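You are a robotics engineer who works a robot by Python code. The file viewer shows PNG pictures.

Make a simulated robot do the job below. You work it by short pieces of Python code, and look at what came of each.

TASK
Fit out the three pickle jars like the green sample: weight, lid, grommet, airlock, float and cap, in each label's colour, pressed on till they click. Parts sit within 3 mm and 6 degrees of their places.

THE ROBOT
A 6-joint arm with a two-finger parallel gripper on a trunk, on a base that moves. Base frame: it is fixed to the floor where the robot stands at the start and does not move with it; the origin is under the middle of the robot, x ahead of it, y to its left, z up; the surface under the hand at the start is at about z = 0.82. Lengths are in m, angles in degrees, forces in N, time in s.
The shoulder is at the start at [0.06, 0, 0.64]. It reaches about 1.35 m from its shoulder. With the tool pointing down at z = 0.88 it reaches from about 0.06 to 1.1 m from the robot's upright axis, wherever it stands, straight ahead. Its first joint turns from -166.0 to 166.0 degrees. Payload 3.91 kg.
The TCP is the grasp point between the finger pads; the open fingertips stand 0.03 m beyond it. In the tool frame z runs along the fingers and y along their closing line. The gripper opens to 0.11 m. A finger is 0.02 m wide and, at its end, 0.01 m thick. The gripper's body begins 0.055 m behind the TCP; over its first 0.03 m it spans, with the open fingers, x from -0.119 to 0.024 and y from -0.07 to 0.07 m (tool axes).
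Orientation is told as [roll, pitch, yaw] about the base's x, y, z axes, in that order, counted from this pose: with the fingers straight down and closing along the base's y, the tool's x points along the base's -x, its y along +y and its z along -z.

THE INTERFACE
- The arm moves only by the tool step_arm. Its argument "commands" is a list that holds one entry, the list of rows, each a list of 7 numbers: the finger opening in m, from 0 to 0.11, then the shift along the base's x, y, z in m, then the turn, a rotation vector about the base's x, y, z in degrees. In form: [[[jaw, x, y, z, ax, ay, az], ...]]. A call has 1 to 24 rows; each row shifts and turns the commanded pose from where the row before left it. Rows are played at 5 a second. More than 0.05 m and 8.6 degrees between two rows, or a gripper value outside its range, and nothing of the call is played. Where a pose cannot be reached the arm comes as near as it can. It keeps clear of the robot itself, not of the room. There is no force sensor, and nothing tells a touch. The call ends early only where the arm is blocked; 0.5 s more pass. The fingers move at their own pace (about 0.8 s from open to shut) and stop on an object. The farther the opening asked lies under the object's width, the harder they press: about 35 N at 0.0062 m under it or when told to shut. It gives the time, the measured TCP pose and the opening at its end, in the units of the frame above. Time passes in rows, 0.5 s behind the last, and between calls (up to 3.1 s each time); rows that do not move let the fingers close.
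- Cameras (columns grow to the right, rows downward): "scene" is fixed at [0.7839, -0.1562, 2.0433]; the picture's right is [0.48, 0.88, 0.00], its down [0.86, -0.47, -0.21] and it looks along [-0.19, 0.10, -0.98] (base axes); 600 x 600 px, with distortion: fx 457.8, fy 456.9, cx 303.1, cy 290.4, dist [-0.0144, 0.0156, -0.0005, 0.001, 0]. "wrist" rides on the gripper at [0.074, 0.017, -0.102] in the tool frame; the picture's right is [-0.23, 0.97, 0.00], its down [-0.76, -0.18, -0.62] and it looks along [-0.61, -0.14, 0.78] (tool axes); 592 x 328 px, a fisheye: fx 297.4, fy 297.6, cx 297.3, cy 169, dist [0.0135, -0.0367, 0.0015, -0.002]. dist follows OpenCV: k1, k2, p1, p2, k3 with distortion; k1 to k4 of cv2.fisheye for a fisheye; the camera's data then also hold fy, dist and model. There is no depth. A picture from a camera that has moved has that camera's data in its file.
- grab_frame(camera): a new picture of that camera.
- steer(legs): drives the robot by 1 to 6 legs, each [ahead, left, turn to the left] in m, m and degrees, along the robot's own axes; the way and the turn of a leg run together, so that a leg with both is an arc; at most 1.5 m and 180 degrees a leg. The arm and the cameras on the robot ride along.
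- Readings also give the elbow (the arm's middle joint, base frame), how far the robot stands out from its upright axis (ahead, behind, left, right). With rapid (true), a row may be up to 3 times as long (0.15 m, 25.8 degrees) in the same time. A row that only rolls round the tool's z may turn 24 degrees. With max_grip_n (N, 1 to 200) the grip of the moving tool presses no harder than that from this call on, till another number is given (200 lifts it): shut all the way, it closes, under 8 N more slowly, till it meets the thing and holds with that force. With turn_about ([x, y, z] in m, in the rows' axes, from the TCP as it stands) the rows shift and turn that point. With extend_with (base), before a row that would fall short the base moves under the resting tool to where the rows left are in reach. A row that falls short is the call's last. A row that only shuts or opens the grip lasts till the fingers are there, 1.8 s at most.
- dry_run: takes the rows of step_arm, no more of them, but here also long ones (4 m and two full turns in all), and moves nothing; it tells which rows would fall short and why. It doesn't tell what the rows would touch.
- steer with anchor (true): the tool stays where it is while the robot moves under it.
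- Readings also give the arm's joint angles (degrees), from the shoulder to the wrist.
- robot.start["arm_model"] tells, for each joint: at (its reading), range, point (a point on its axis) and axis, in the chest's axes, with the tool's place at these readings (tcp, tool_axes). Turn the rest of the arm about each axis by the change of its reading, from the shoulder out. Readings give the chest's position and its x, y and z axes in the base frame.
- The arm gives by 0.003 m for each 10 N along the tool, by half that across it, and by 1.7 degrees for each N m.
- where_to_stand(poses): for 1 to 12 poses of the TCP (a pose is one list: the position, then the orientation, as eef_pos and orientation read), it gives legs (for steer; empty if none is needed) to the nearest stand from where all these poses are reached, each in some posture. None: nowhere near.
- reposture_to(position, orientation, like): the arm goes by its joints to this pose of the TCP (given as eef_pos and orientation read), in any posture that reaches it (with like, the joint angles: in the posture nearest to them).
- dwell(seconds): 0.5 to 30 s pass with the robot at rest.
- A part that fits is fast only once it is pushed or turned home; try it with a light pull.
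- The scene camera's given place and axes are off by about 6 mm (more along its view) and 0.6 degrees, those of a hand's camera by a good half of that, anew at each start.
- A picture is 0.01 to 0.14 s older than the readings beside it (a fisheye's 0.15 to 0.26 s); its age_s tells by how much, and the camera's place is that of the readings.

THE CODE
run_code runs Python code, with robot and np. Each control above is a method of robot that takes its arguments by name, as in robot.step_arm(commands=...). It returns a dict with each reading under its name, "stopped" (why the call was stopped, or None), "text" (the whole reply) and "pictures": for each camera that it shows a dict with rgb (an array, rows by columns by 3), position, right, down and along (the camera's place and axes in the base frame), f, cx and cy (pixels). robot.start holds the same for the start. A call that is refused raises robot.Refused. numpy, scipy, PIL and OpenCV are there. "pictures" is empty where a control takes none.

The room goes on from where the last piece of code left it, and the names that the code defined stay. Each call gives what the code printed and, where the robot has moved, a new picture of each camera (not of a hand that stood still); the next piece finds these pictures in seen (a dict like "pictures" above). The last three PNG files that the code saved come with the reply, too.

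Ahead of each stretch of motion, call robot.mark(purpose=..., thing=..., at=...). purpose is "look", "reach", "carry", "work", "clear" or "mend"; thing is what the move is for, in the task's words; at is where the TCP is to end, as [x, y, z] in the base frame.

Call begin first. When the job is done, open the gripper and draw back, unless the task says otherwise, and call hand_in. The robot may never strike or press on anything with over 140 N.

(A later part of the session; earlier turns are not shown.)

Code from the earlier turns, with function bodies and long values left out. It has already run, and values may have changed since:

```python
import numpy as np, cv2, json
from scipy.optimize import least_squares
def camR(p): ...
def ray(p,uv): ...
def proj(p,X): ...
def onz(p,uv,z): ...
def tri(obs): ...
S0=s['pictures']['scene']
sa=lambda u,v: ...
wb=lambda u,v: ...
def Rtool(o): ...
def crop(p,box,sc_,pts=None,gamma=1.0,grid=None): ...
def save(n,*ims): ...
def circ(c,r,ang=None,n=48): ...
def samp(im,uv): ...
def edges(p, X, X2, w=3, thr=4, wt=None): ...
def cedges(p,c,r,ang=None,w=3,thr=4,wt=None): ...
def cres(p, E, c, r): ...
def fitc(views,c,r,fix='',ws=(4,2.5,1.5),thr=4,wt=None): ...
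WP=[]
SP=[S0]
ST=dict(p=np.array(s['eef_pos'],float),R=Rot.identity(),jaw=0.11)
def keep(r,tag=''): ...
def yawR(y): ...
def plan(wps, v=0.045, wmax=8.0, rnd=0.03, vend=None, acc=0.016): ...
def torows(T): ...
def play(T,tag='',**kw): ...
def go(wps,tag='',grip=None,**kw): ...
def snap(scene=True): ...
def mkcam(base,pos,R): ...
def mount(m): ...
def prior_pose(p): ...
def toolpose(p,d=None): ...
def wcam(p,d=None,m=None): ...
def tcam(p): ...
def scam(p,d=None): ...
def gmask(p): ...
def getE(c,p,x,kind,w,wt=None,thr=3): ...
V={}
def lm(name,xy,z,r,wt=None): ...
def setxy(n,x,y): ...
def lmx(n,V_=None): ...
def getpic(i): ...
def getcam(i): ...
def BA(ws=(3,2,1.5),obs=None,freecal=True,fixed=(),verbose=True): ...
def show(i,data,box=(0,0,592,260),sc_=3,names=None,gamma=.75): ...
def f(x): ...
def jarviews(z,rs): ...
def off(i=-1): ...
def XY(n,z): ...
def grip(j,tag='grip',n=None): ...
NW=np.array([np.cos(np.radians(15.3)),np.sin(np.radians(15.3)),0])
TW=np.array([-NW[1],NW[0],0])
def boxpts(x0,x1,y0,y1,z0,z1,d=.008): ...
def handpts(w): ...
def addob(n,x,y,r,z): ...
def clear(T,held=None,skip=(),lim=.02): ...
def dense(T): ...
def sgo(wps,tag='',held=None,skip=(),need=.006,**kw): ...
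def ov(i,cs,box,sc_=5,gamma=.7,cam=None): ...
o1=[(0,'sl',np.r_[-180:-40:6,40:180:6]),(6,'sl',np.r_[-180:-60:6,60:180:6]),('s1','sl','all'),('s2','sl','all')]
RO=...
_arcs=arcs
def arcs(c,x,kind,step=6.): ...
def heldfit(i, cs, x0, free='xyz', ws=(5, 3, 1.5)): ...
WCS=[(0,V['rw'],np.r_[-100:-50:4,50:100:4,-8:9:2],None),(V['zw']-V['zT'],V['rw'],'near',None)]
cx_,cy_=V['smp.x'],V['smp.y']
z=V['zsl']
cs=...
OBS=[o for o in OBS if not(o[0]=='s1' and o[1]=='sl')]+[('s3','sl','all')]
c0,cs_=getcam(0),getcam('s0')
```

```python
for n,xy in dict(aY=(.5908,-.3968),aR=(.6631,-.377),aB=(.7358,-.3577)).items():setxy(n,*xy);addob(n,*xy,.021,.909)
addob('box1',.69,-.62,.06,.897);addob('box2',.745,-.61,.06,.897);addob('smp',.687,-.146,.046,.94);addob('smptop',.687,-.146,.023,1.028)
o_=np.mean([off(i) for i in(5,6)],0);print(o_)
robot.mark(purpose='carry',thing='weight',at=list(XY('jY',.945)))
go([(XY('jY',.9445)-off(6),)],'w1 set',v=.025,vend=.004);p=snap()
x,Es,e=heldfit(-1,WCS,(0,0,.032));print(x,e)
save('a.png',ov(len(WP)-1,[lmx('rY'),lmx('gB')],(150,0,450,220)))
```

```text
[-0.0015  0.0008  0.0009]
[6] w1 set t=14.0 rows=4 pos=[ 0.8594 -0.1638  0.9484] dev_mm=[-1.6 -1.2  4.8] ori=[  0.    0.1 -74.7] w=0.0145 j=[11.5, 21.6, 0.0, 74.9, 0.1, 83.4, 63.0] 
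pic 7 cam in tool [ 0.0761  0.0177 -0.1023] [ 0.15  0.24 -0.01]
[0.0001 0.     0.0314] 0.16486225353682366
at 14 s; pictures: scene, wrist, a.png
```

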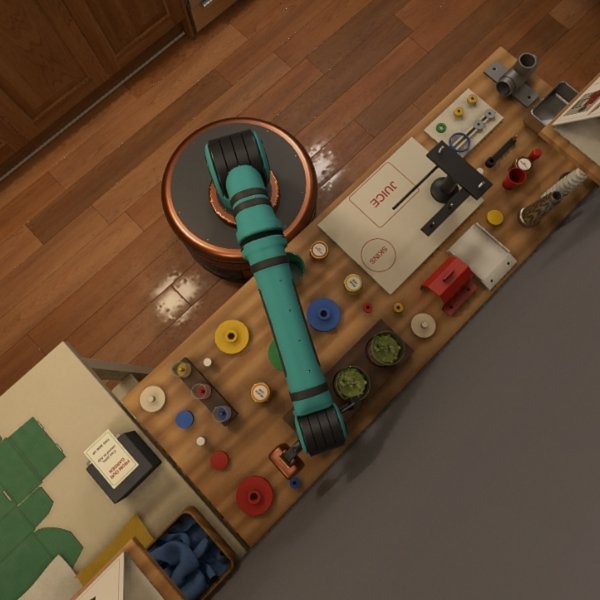

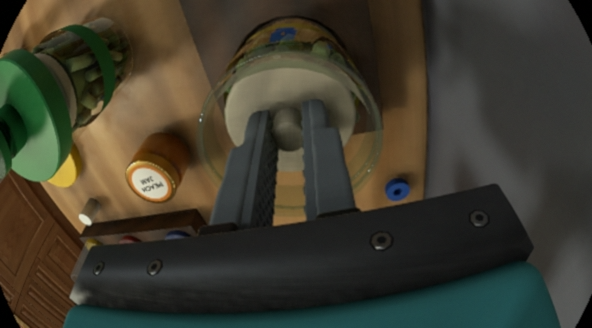

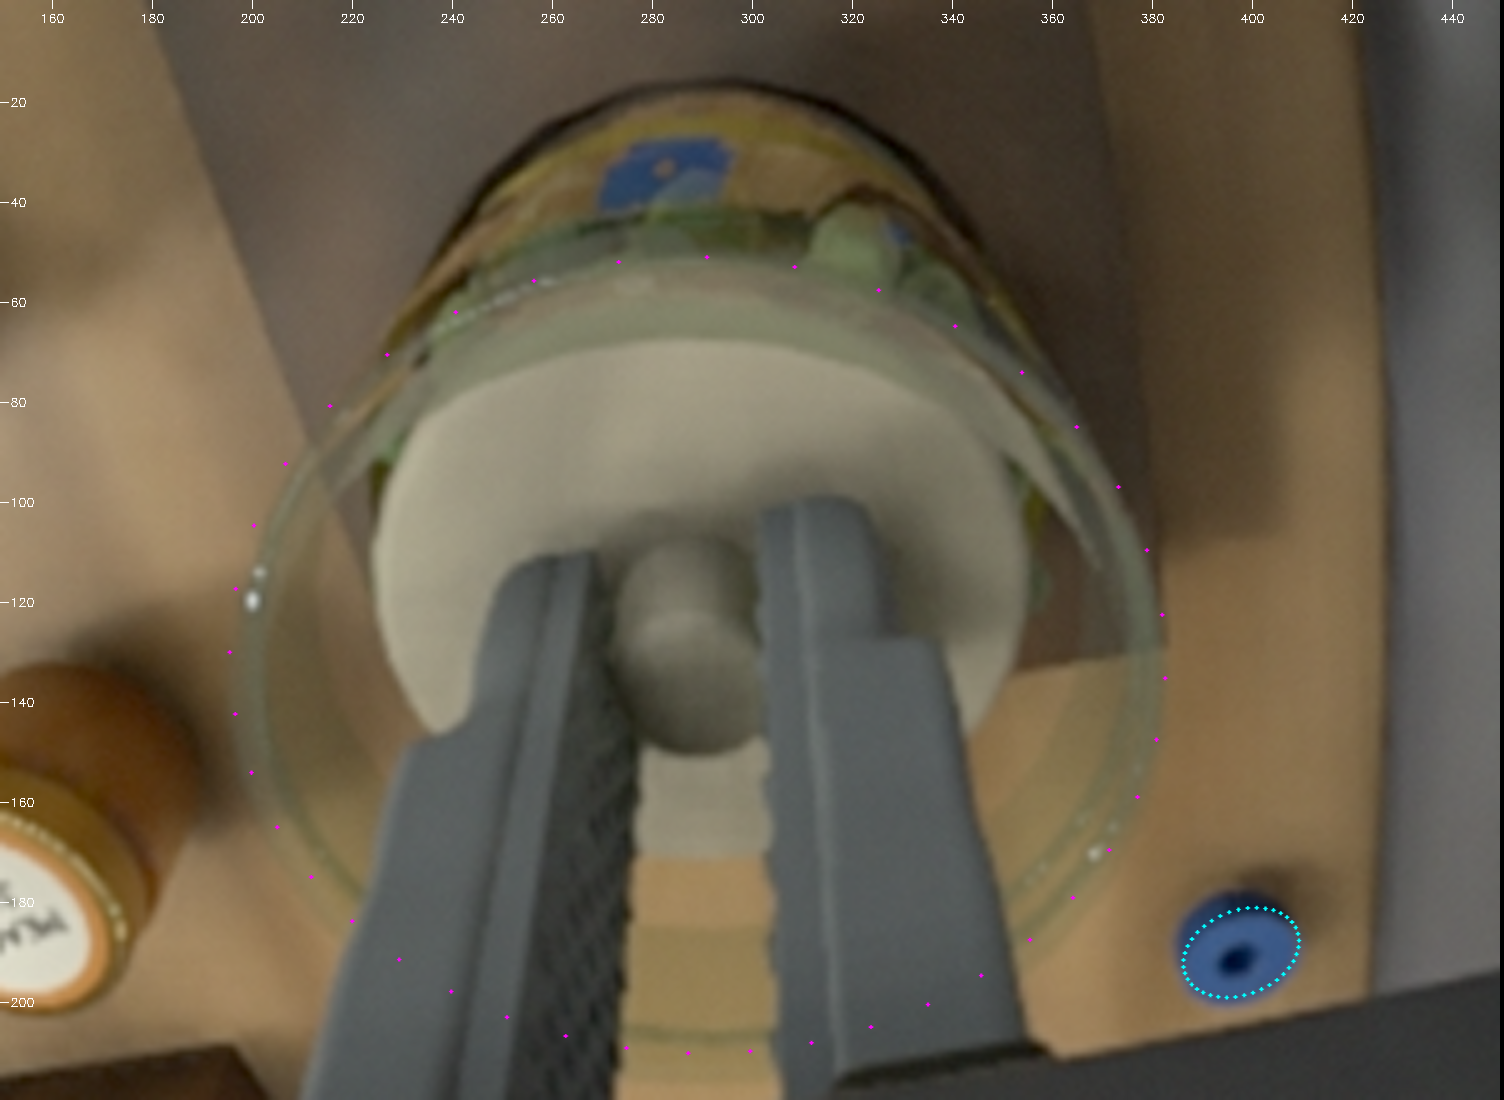

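```python
OBS+=[(7,'gB','far'),(7,'f1','all'),(7,'sl',np.r_[-180:-60:6,60:180:6]),(7,'rY',np.r_[0:130:4,-130:0:4])]
V.update(zsb0=.862,zsb1=.878,zsw=.90);lm('sb0','smp','zsb0','rb',(-1,1,0));lm('sb1','smp','zsb1','rb',(-1,1,0))
data=BA(ws=(3,2,1.5),verbose=False);print(toolpose(WP[7])[0],off(7),V['zj'],V['zp'])
cx_,cy_=V['smp.x'],V['smp.y']
cs=[[cx_,cy_,.9,.0327],[cx_,cy_,.91,.0327]],[[cx_,cy_,.8605,.0405],[cx_,cy_,.8775,.0405]],[[cx_,cy_,V['zsl'],.045]]
save('b.png',ov(6,cs,(0,0,180,150),5,.55),ov(7,cs,(0,0,160,190),5,.55))
```

```text
[ 0.8592 -0.1619  0.9481] [-0.0018  0.0007  0.0046] 0.9397150430961181 0.9041016218406729
at 14 s; pictures: b.png
```

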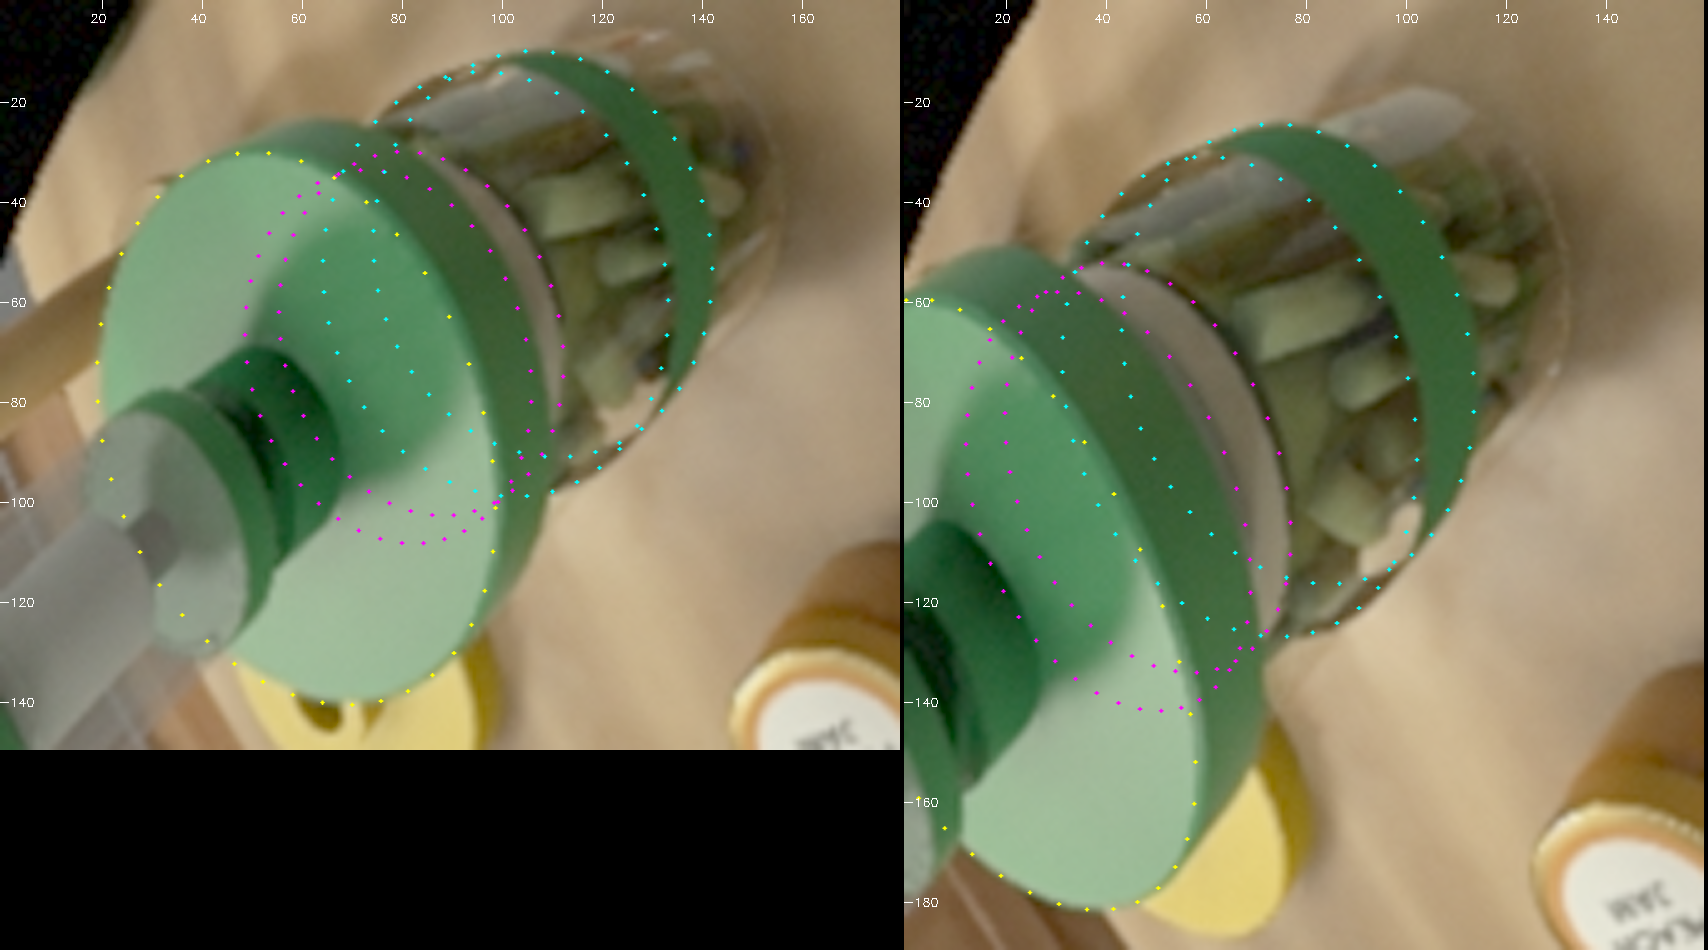

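```python
robot.mark(purpose='clear',thing='weight',at=list(XY('jY',.99)))
play([(ST['p']+[0,0,.002],ST['R'],.024)],'open')
O0=np.array([-.0015,.0003,.0015])
robot.mark(purpose='reach',thing='weight',at=list(XY('w2',.86)))
sgo([(XY('jY',1.0)-O0,),(XY('w2',.99)-O0,None,.034),(XY('w2',.90)-O0,)],'w2 hover',skip=('jY',),rnd=.04);p=snap()
i=len(WP)-1
save('a.png',ov(i,[lmx('w2'),lmx('w2k'),lmx('cB')],(100,0,450,220)))
save('b.png',ov('s%d'%(len(SP)-1),[[*XY('jY',.916),V['rw']],[*XY('jY',.931),V['rk']]],(285,390,350,450),10))
```

```text
[7] open t=14.6 rows=1 pos=[ 0.8594 -0.164   0.9482] dev_mm=[-1.6 -1.4  2.6] ori=[  0.    0.1 -74.7] w=0.0238 j=[11.5, 21.6, 0.0, 75.0, 0.1, 83.3, 63.0] 
clearance {}
[7] w2 hover t=18.0 rows=14 pos=[ 0.6141 -0.5073  0.8982] dev_mm=[-0.9 -0.8 -0.3] ori=[  0.1   0.1 -74.6] w=0.0336 j=[42.6, 15.7, 0.0, 88.7, 0.2, 75.4, 31.9] 
pic 8 cam in tool [ 0.0746  0.0174 -0.1023] [ 0.02  0.21 -0.06]
at 18 s; pictures: scene, wrist, a.png, b.png
```

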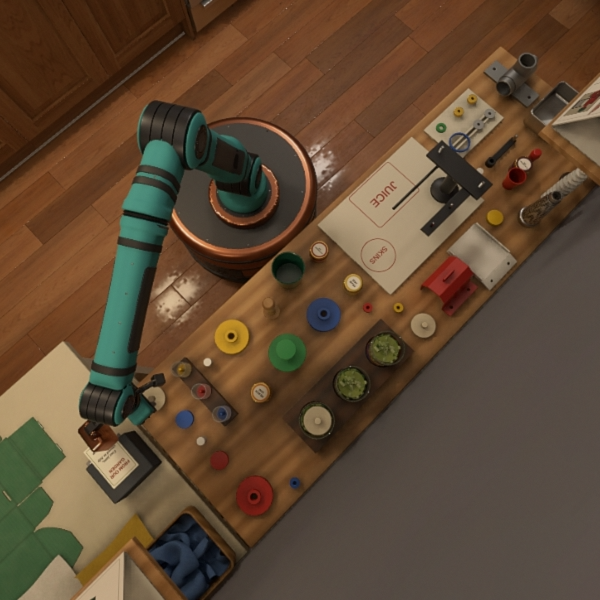

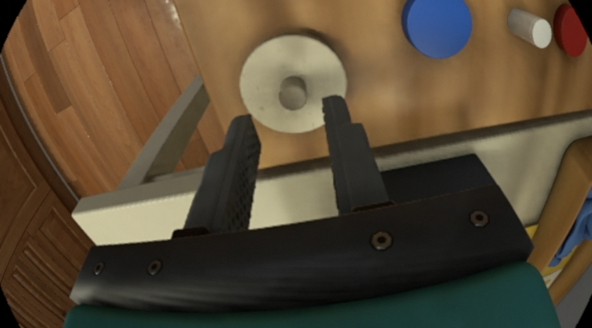

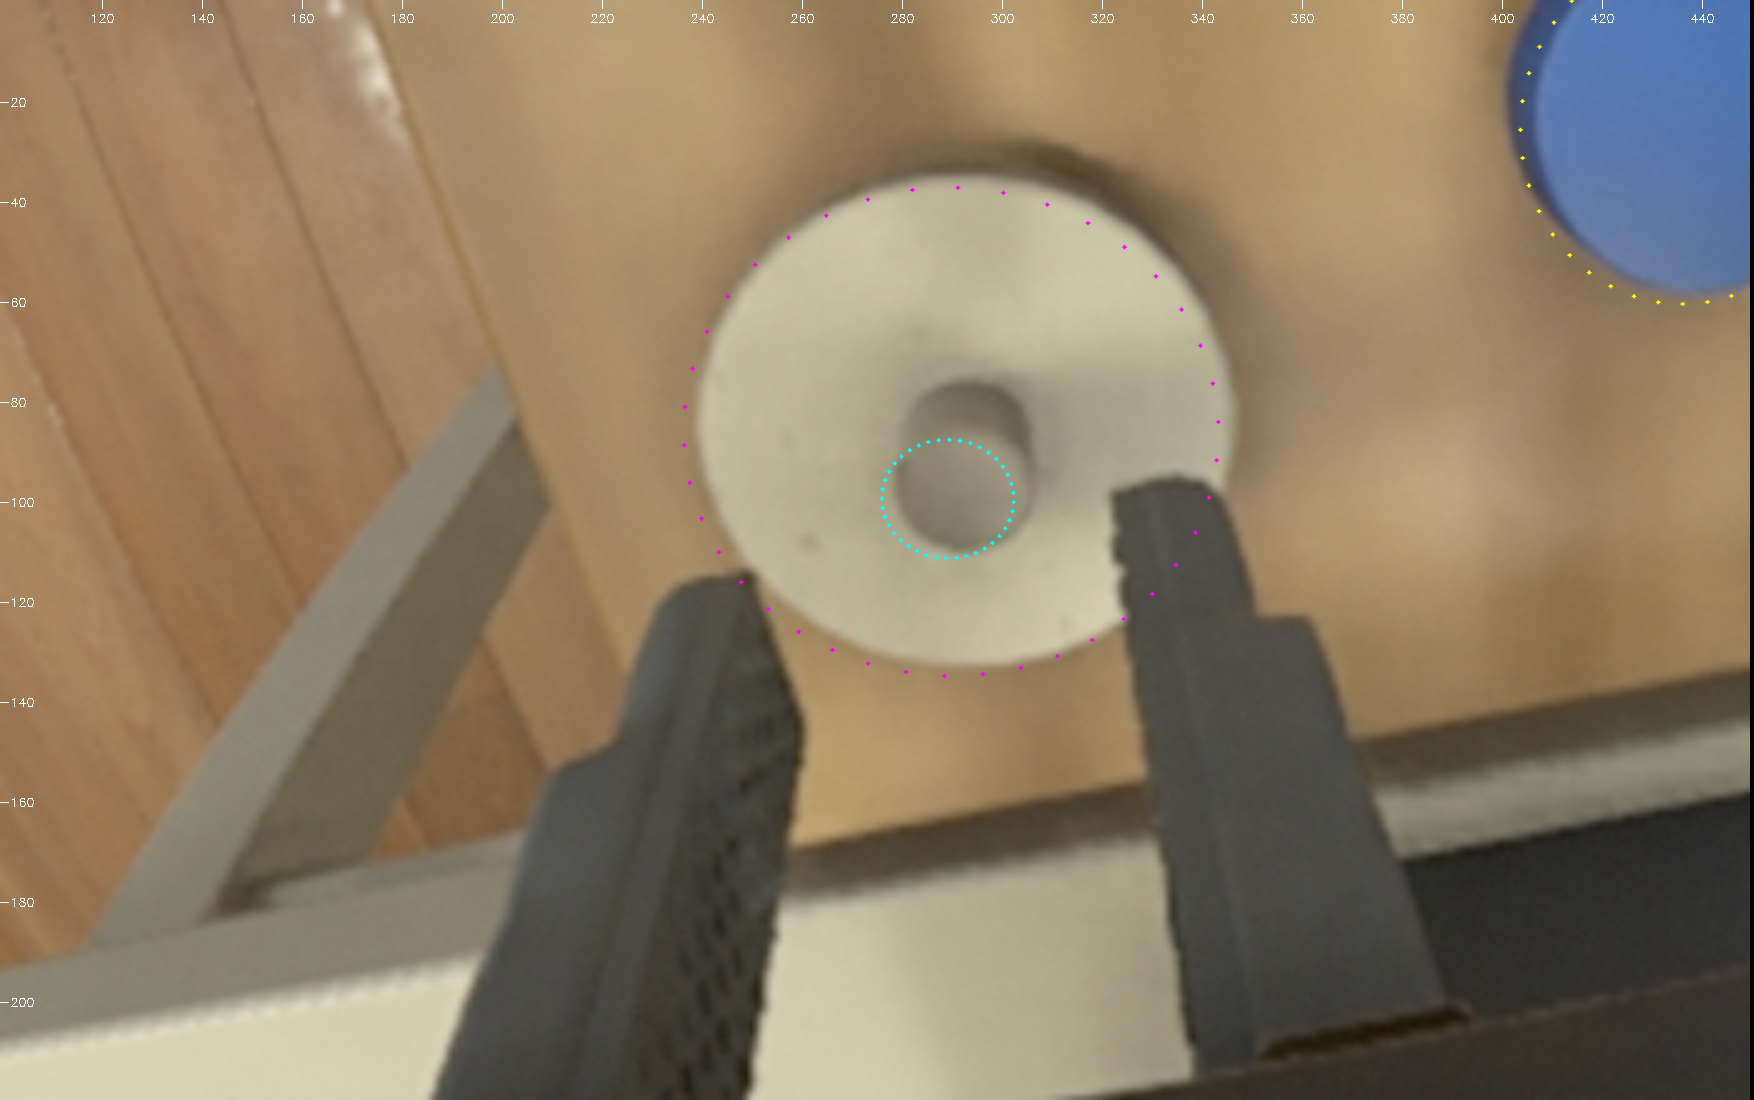

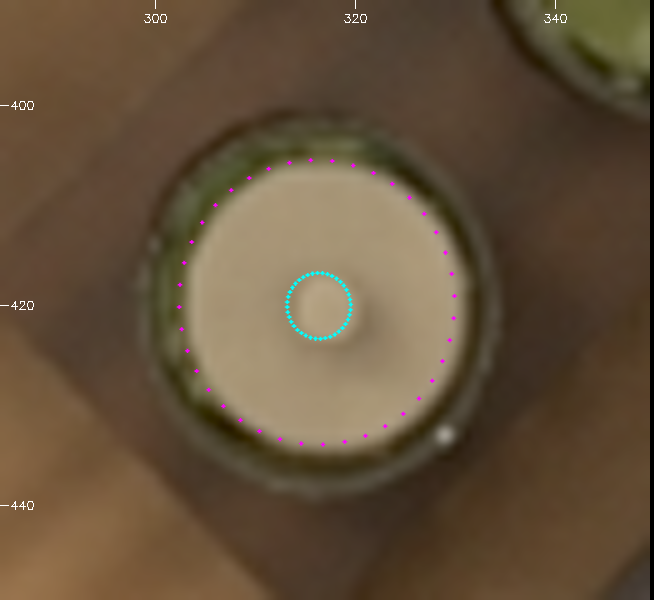

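```python
def locate(i,parts,xy,ws=(6,3,1.5),freez=False):
    # parts: (z, r, arcs, wt); returns xy (and dz) as seen from picture i
    p=getpic(i);c=getcam(i);x=np.r_[xy[0],xy[1],0.]
    for w in ws:
        Es=[getE(c,p,np.r_[x[:2],z+x[2],r_],k,w,wt) for z,r_,k,wt in parts]
        def f(y):
            dz=y[2] if freez else 0
            return np.concatenate([cres(c,E,np.r_[y[:2],q[0]+dz],q[1]) for q,E in zip(parts,Es) if len(E)])
        o=least_squares(f,x[:3 if freez else 2],loss='cauchy',f_scale=.4,x_scale=.001);x[:len(o.x)]=o.x
    return x,Es,round(float(np.median(np.abs(o.fun))),2)
WPARTS=lambda dz=0:[(V['zw']+dz,V['rw'],'all',None),(V['zk']+dz,V['rk'],'far',None)]
x,Es,e=locate(8,WPARTS(),XY('w2',0));print(x,e,locate(8,WPARTS(),x,freez=True)[0]);setxy('w2',*x[:2])
x,Es,e=locate(8,[(V['zc'],V['rc'],'all',None)],XY('cB',0)+[.001,.002,0]);setxy('cB',*x[:2]);print(x,e)
OBS+=[(8,'w2','far'),(8,'w2k','far'),(8,'cB','all'),(8,'f2','all'),(8,'cR','far'),('s9','sl','all')]
data=BA(ws=(4,2,1.5))
o_=off(8);print(o_)
robot.mark(purpose='reach',thing='weight',at=list(XY('w2',.860)))
sgo([(XY('w2',.8605)-o_,)],'w2 down',vend=.008);grip(0.0);snap(False)
x,Es,e=heldfit(-1,WCS,(0,0,.032));print('held',x,e)
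robot.mark(purpose='carry',thing='weight',at=list(XY('jB',.947)))
sgo([(XY('w2',1.0)-o_,),(XY('jY',1.01)-.04*TW-.02*NW,),(XY('jB',1.0)-O0,)],'w2 over jar',held=(.033,.018,.043,.015),rnd=.05);p=snap()
i=len(WP)-1
save('a.png',ov(i,[lmx('rB'),lmx('rY'),[*XY('jY',.916),V['rw']]],(150,0,450,230)))
```

```text
[ 0.6152 -0.5049  0.    ] 0.46 [ 0.6152 -0.505  -0.0006]
[ 0.7008 -0.4553  0.    ] 0.13
cB.x=0.7000(0.5)  cB.y=-0.4565(0.6)  cR.x=0.8319(0.5)  cR.y=-0.4241(0.6)  f1.x=0.6019(0.5)  f1.y=-0.3370(0.5)  f2.x=0.7680(0.5)  f2.y=-0.4397(0.6)  gB.x=0.9698(0.6)  gB.y=-0.2846(0.5)  gY.x=0.7182(0.8)  gY.y=0.1719(0.9)  jB.x=0.8273(0.5)  jB.y=-0.0460(0.5)  jR.x=0.7952(0.6)  jR.y=0.0702(0.7)  jY.x=0.8593(0.4)  jY.y=-0.1621(0.4)  lB.x=0.6364(0.7)  lB.y=-0.0124(0.7)  lR.x=0.9472(0.6)  lR.y=-0.3852(0.6)  lY.x=0.5704(0.6)  lY.y=-0.2530(0.6)  rb=0.0405(0.1)  rc=0.0221(0.1)  rf=0.0100(0.0)  rg=0.0124(0.1)  rj=0.0410(0.1)  rk=0.0075(0.1)  rl=0.0449(0.1)  rp=0.0321(0.1)  rw=0.0327(0.1)  smp.x=0.6872(0.4)  smp.y=-0.1468(0.4)  w1.x=0.8326(0.4)  w1.y=-0.2949(0.4)  w2.x=0.6146(0.6)  w2.y=-0.5061(0.8)  w3.x=0.7913(0.9)  w3.y=0.2058(1.1)  zT=0.8187(0.9)  zb0=0.8643(0.8)  zb1=0.8814(0.8)  zc=0.8296(0.9)  zf=0.8484(0.8)  zg=0.8323(0.9)  zj=0.9405(0.7)  zk=0.8440(0.9)  zl=0.8326(0.8)  zp=0.9034(0.7)  zsl=0.9393(0.7)  zw=0.8284(0.9)
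m [-0.0045  0.003   0.0043 -0.1153  0.0035  0.1128] [0.0004 0.0002 0.0006 0.0623 0.0748 0.1012] sc [-0.004  -0.0031 -0.0055  0.239  -0.1086 -0.3813]
0 [-0.0002 -0.0001 -0.0003  0.0292 -0.1389 -0.0736]; 1 [ 0.0006 -0.     -0.0005  0.0246 -0.01   -0.0469]; 2 [ 0.0005 -0.0002  0.0014  0.0136 -0.0097 -0.0184]; 4 [ 0.0001 -0.0012 -0.0005 -0.3429  0.2548 -0.0233]; 5 [-0.0001  0.0014 -0.001   0.0358 -0.1075  0.0496]; 6 [-0.0001 -0.0001  0.0003  0.0351 -0.1748  0.2443]; 7 [ 0.0001  0.0008 -0.0001  0.1036  0.0277 -0.0029]; 8 [-0.0008 -0.0005  0.0008 -0.1477 -0.0044 -0.0975]; 
bad: [(0, 'w1k', 0.63), (0, 'sl', 0.3), (6, 'sl', 0.43), (5, 'rB', 0.32), (5, 'rR', 0.51), (4, 'rY', 0.46), (7, 'rY', 0.55)]
[-0.0015 -0.0009  0.0006]
clearance {('bracket', 'box1'): (0.0179, 5), ('bracket', 'box2'): (0.0179, 5)}
[8] w2 down t=18.9 rows=3 pos=[ 0.6142 -0.507   0.8612] dev_mm=[-1.9 -1.8  1.3] ori=[  0.1   0.1 -74.6] w=0.0336 j=[42.5, 16.4, 0.0, 91.7, 0.1, 71.7, 32.1] 
[8] grip t=19.5 rows=1 pos=[ 0.6141 -0.5072  0.8613] dev_mm=[-2.  -2.   1.4] ori=[  0.    0.1 -74.6] w=0.0152 j=[42.5, 16.5, 0.0, 91.6, 0.1, 71.8, 32.1] 
pic 9 cam in tool [ 0.0754  0.0168 -0.1026] [0.04 0.17 0.02]
held [-0.0043 -0.0028  0.0377] 0.2960010133715888
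clearance {('held', 'jB'): (0.0175, 33)}
[9] w2 over jar t=23.5 rows=17 pos=[ 0.8279 -0.0465  0.9992] dev_mm=[-0.9 -0.2  0.7] ori=[  0.    0.1 -74.6] w=0.0152 j=[3.5, 16.6, 0.0, 76.8, 0.1, 86.4, 71.1] 
pic 10 cam in tool [ 0.0752  0.0175 -0.1027] [ 0.07  0.09 -0.  ]
at 23 s; pictures: scene, wrist, a.png
```

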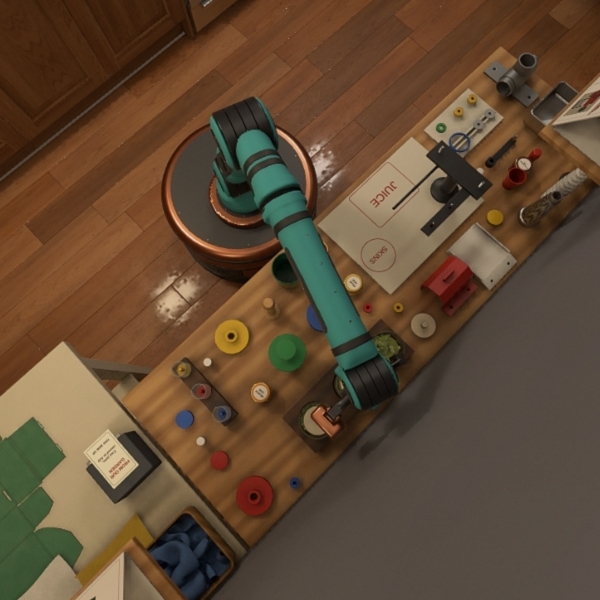

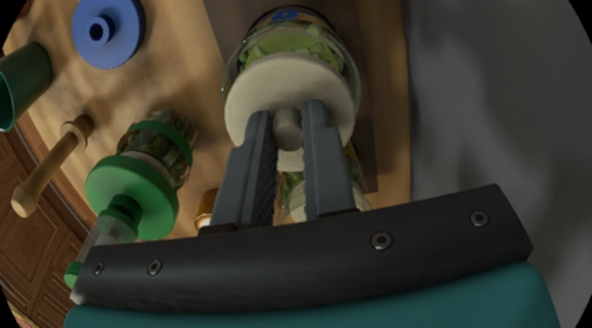

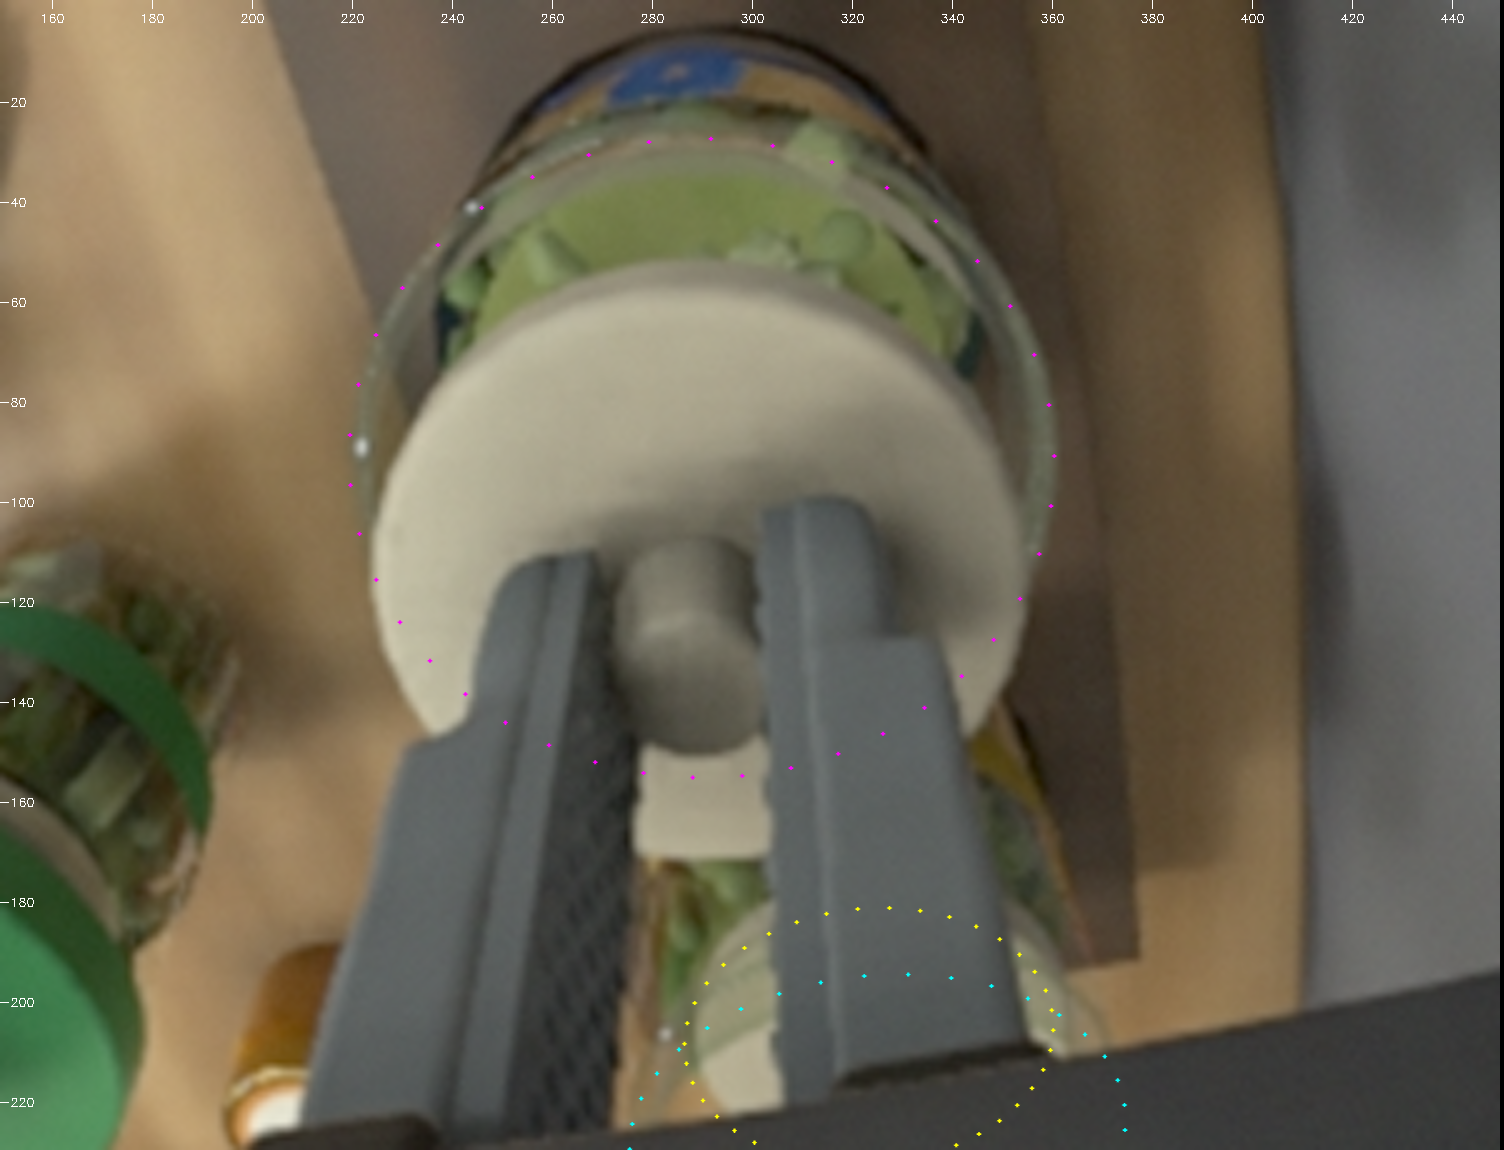

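```python
print('held',heldfit(10,WCS,(0,0,.032),ws=(2,1.5))[::2],heldfit(9,WCS,(0,0,.032),ws=(2,1.5))[::2])
RIMARC=np.r_[64:126:3,-126:-64:3]
OBS+=[(10,'lB','far'),(10,'lBb','near'),(10,'sl',np.r_[-180:-70:6,70:180:6]),(10,'rB',RIMARC)]
data=BA(ws=(3,2,1.5),verbose=False);print(toolpose(WP[10])[0],off(10),XY('jB',0),XY('jY',0))
si='s%d'%(len(SP)-2)
print(len(SP))
for k in range(len(SP)-3,len(SP)):
    try:print(k,locate('s%d'%k,[(.916,V['rw'],'all',None)],XY('jY',0),ws=(2,1.5))[::2])
    except Exception as ex:print(ex)
print('rims in scene',[locate('s9',[(V['zj'],.0425,'all',None)],XY('j'+n,0),ws=(1,1))[0][:2]-XY('j'+n,0)[:2] for n in'YBR'])
print('pickles in scene',[locate('s0',[(V['zp'],V['rp'],'all',None)],XY('j'+n,0),ws=(1.5,1))[0][:2]-XY('j'+n,0)[:2] for n in'YBR'])
print('w in 10',locate(10,[(.916,V['rw'],np.r_[70:140:3,-140:-70:3],None)],XY('jY',0),ws=(3,1.5))[::2])
save('a.png',ov(10,[lmx('rB'),lmx('rY'),[*XY('jY',.916),V['rw']]],(200,0,400,230),6,.6))
save('b.png',crop(SP[9],(290,395,345,445),14,None,.6,10),crop(SP[0],(290,395,345,445),14,None,.6,10))
```

```text
held (array([-0.0002, -0.0003,  0.032 ]), np.float64(0.20929442731544196)) (array([-0.0005, -0.0006,  0.0327]), np.float64(0.11953056784472206))
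[ 0.8276 -0.0463  0.9997] [-0.0012 -0.      0.0012] [ 0.8275 -0.0458  0.    ] [ 0.8596 -0.1621  0.    ]
11
8 (array([ 0.8563, -0.1652,  0.    ]), 0.39)
9 (array([ 0.8613, -0.161 ,  0.    ]), 0.13)
10 (array([ 0.8612, -0.1615,  0.    ]), 0.2)
rims in scene [array([-0.001 , -0.0003]), array([-0.0007, -0.0011]), array([-0.001, -0.001])]
pickles in scene [array([ 0.0002, -0.0001]), array([0.0003, 0.0004]), array([-0.    ,  0.0003])]
w in 10 (array([ 0.8611, -0.1616,  0.    ]), 0.2)
at 23 s; pictures: a.png, b.png
```

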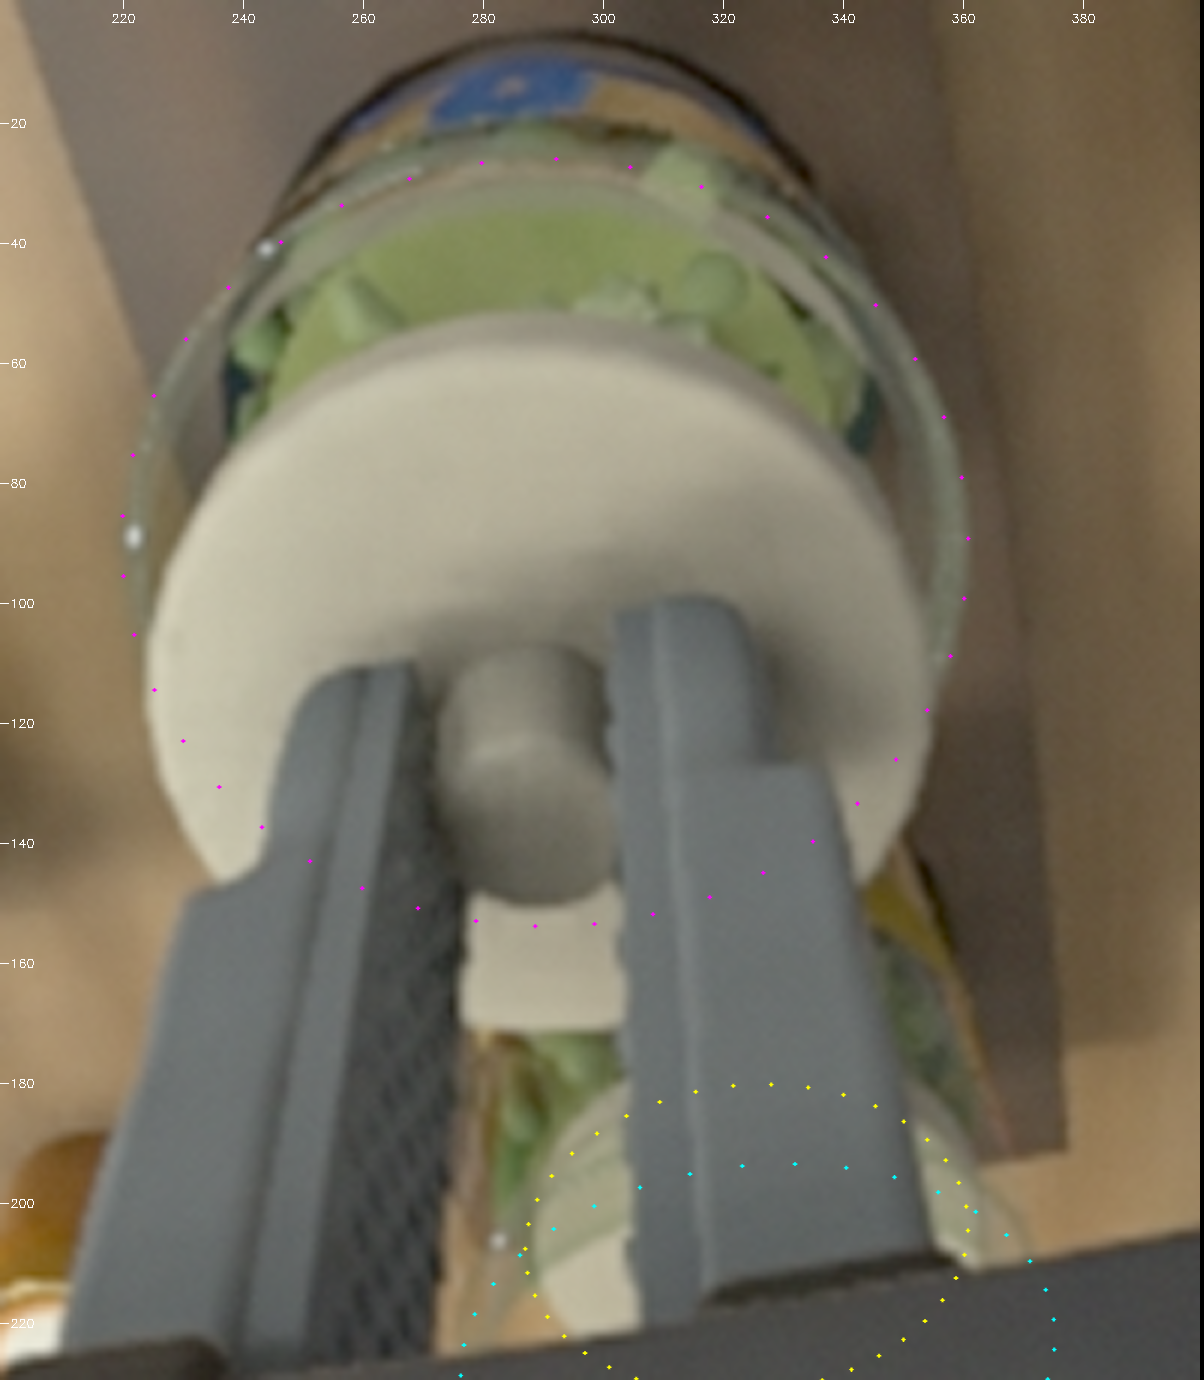

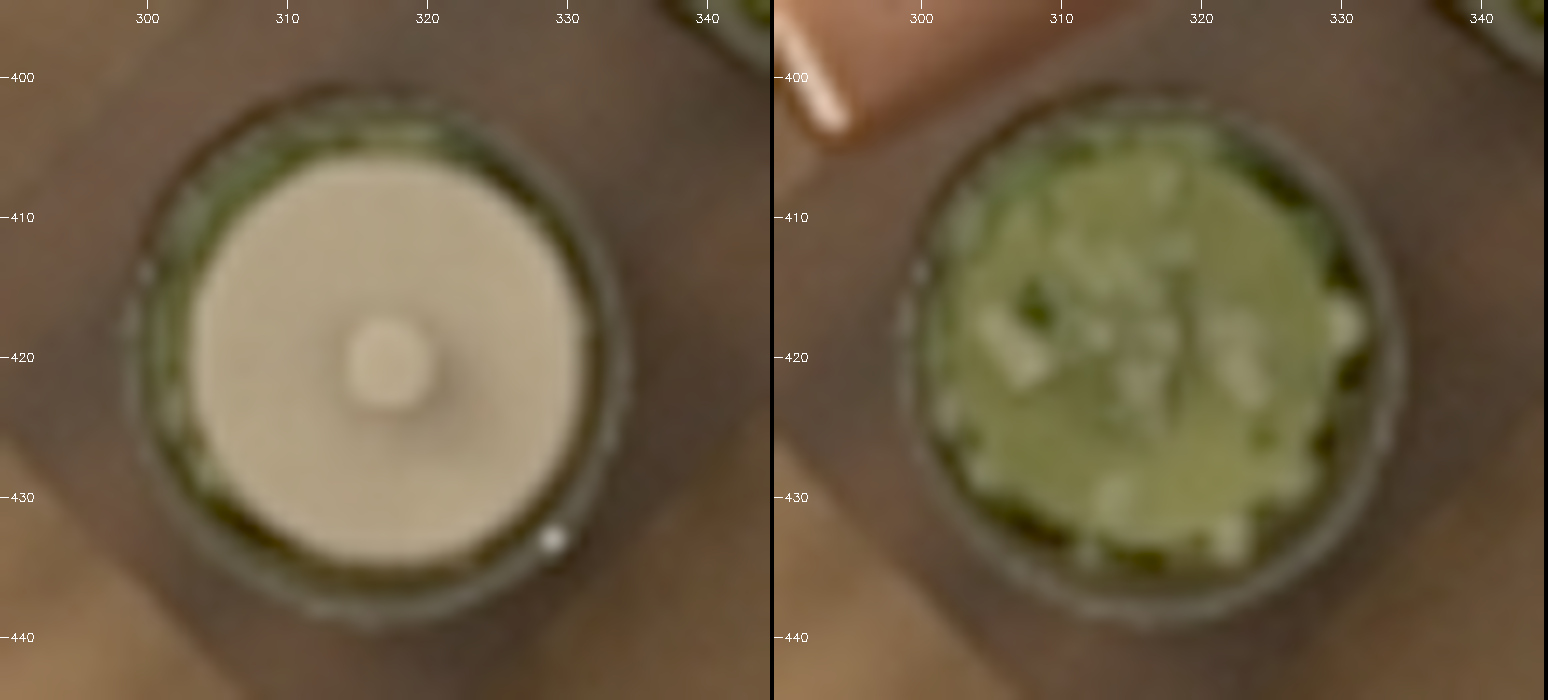

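```python
def heldworld(i,h):
    t,R=toolpose(WP[i]);return t+R@np.array(h)
d=XY('jB',0)-heldworld(10,(-.0002,-.0002,.04));d[2]=.9465-toolpose(WP[10])[0][2];print(d)
robot.mark(purpose='carry',thing='weight',at=list(XY('jB',.947)))
go([(ST['p']+d,)],'w2 set',v=.025,vend=.004);snap(False)
robot.mark(purpose='clear',thing='weight',at=list(XY('jB',.99)))
grip(.024,'open');snap(False)
i=len(WP)-1
print(heldfit(i-1,WCS[:1],(0,0,.032),ws=(2,1.5))[::2],heldfit(i,WCS[:1],(0,0,.032),ws=(3,1.5))[::2])
save('a.png',ov(i-1,[lmx('rB')],(180,0,400,230),4,.6),ov(i,[lmx('rB')],(180,0,400,230),4,.6))
save('b.png',crop(SP[9],(380,200,530,370),7,None,.7,10))
save('c.png',crop(WP[0],(480,0,592,130),8,None,.7,10))
```

```text
[-0.0001  0.0008 -0.0532]
[10] w2 set t=24.5 rows=4 pos=[ 0.8279 -0.0453  0.9473] dev_mm=[-0.8  0.2  2. ] ori=[  0.1   0.1 -74.6] w=0.0152 j=[3.5, 16.8, 0.0, 81.9, 0.1, 81.0, 71.1] 
pic 11 cam in tool [ 0.0743  0.0174 -0.1029] [-0.05  0.15  0.  ]
[11] open t=25.1 rows=1 pos=[ 0.8276 -0.0452  0.9472] dev_mm=[-1.1  0.3  1.9] ori=[  0.    0.  -74.6] w=0.0236 j=[3.4, 16.8, 0.0, 81.9, 0.0, 81.1, 71.1] 
pic 12 cam in tool [ 0.0742  0.0173 -0.103 ] [-0.08  0.23 -0.01]
(array([ 0.0001, -0.0001,  0.0316]), np.float64(0.11309852601137306)) (array([-0.0008, -0.0002,  0.0326]), np.float64(0.09139445651304719))
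at 25 s; pictures: scene, wrist, a.png, b.png, c.png
```

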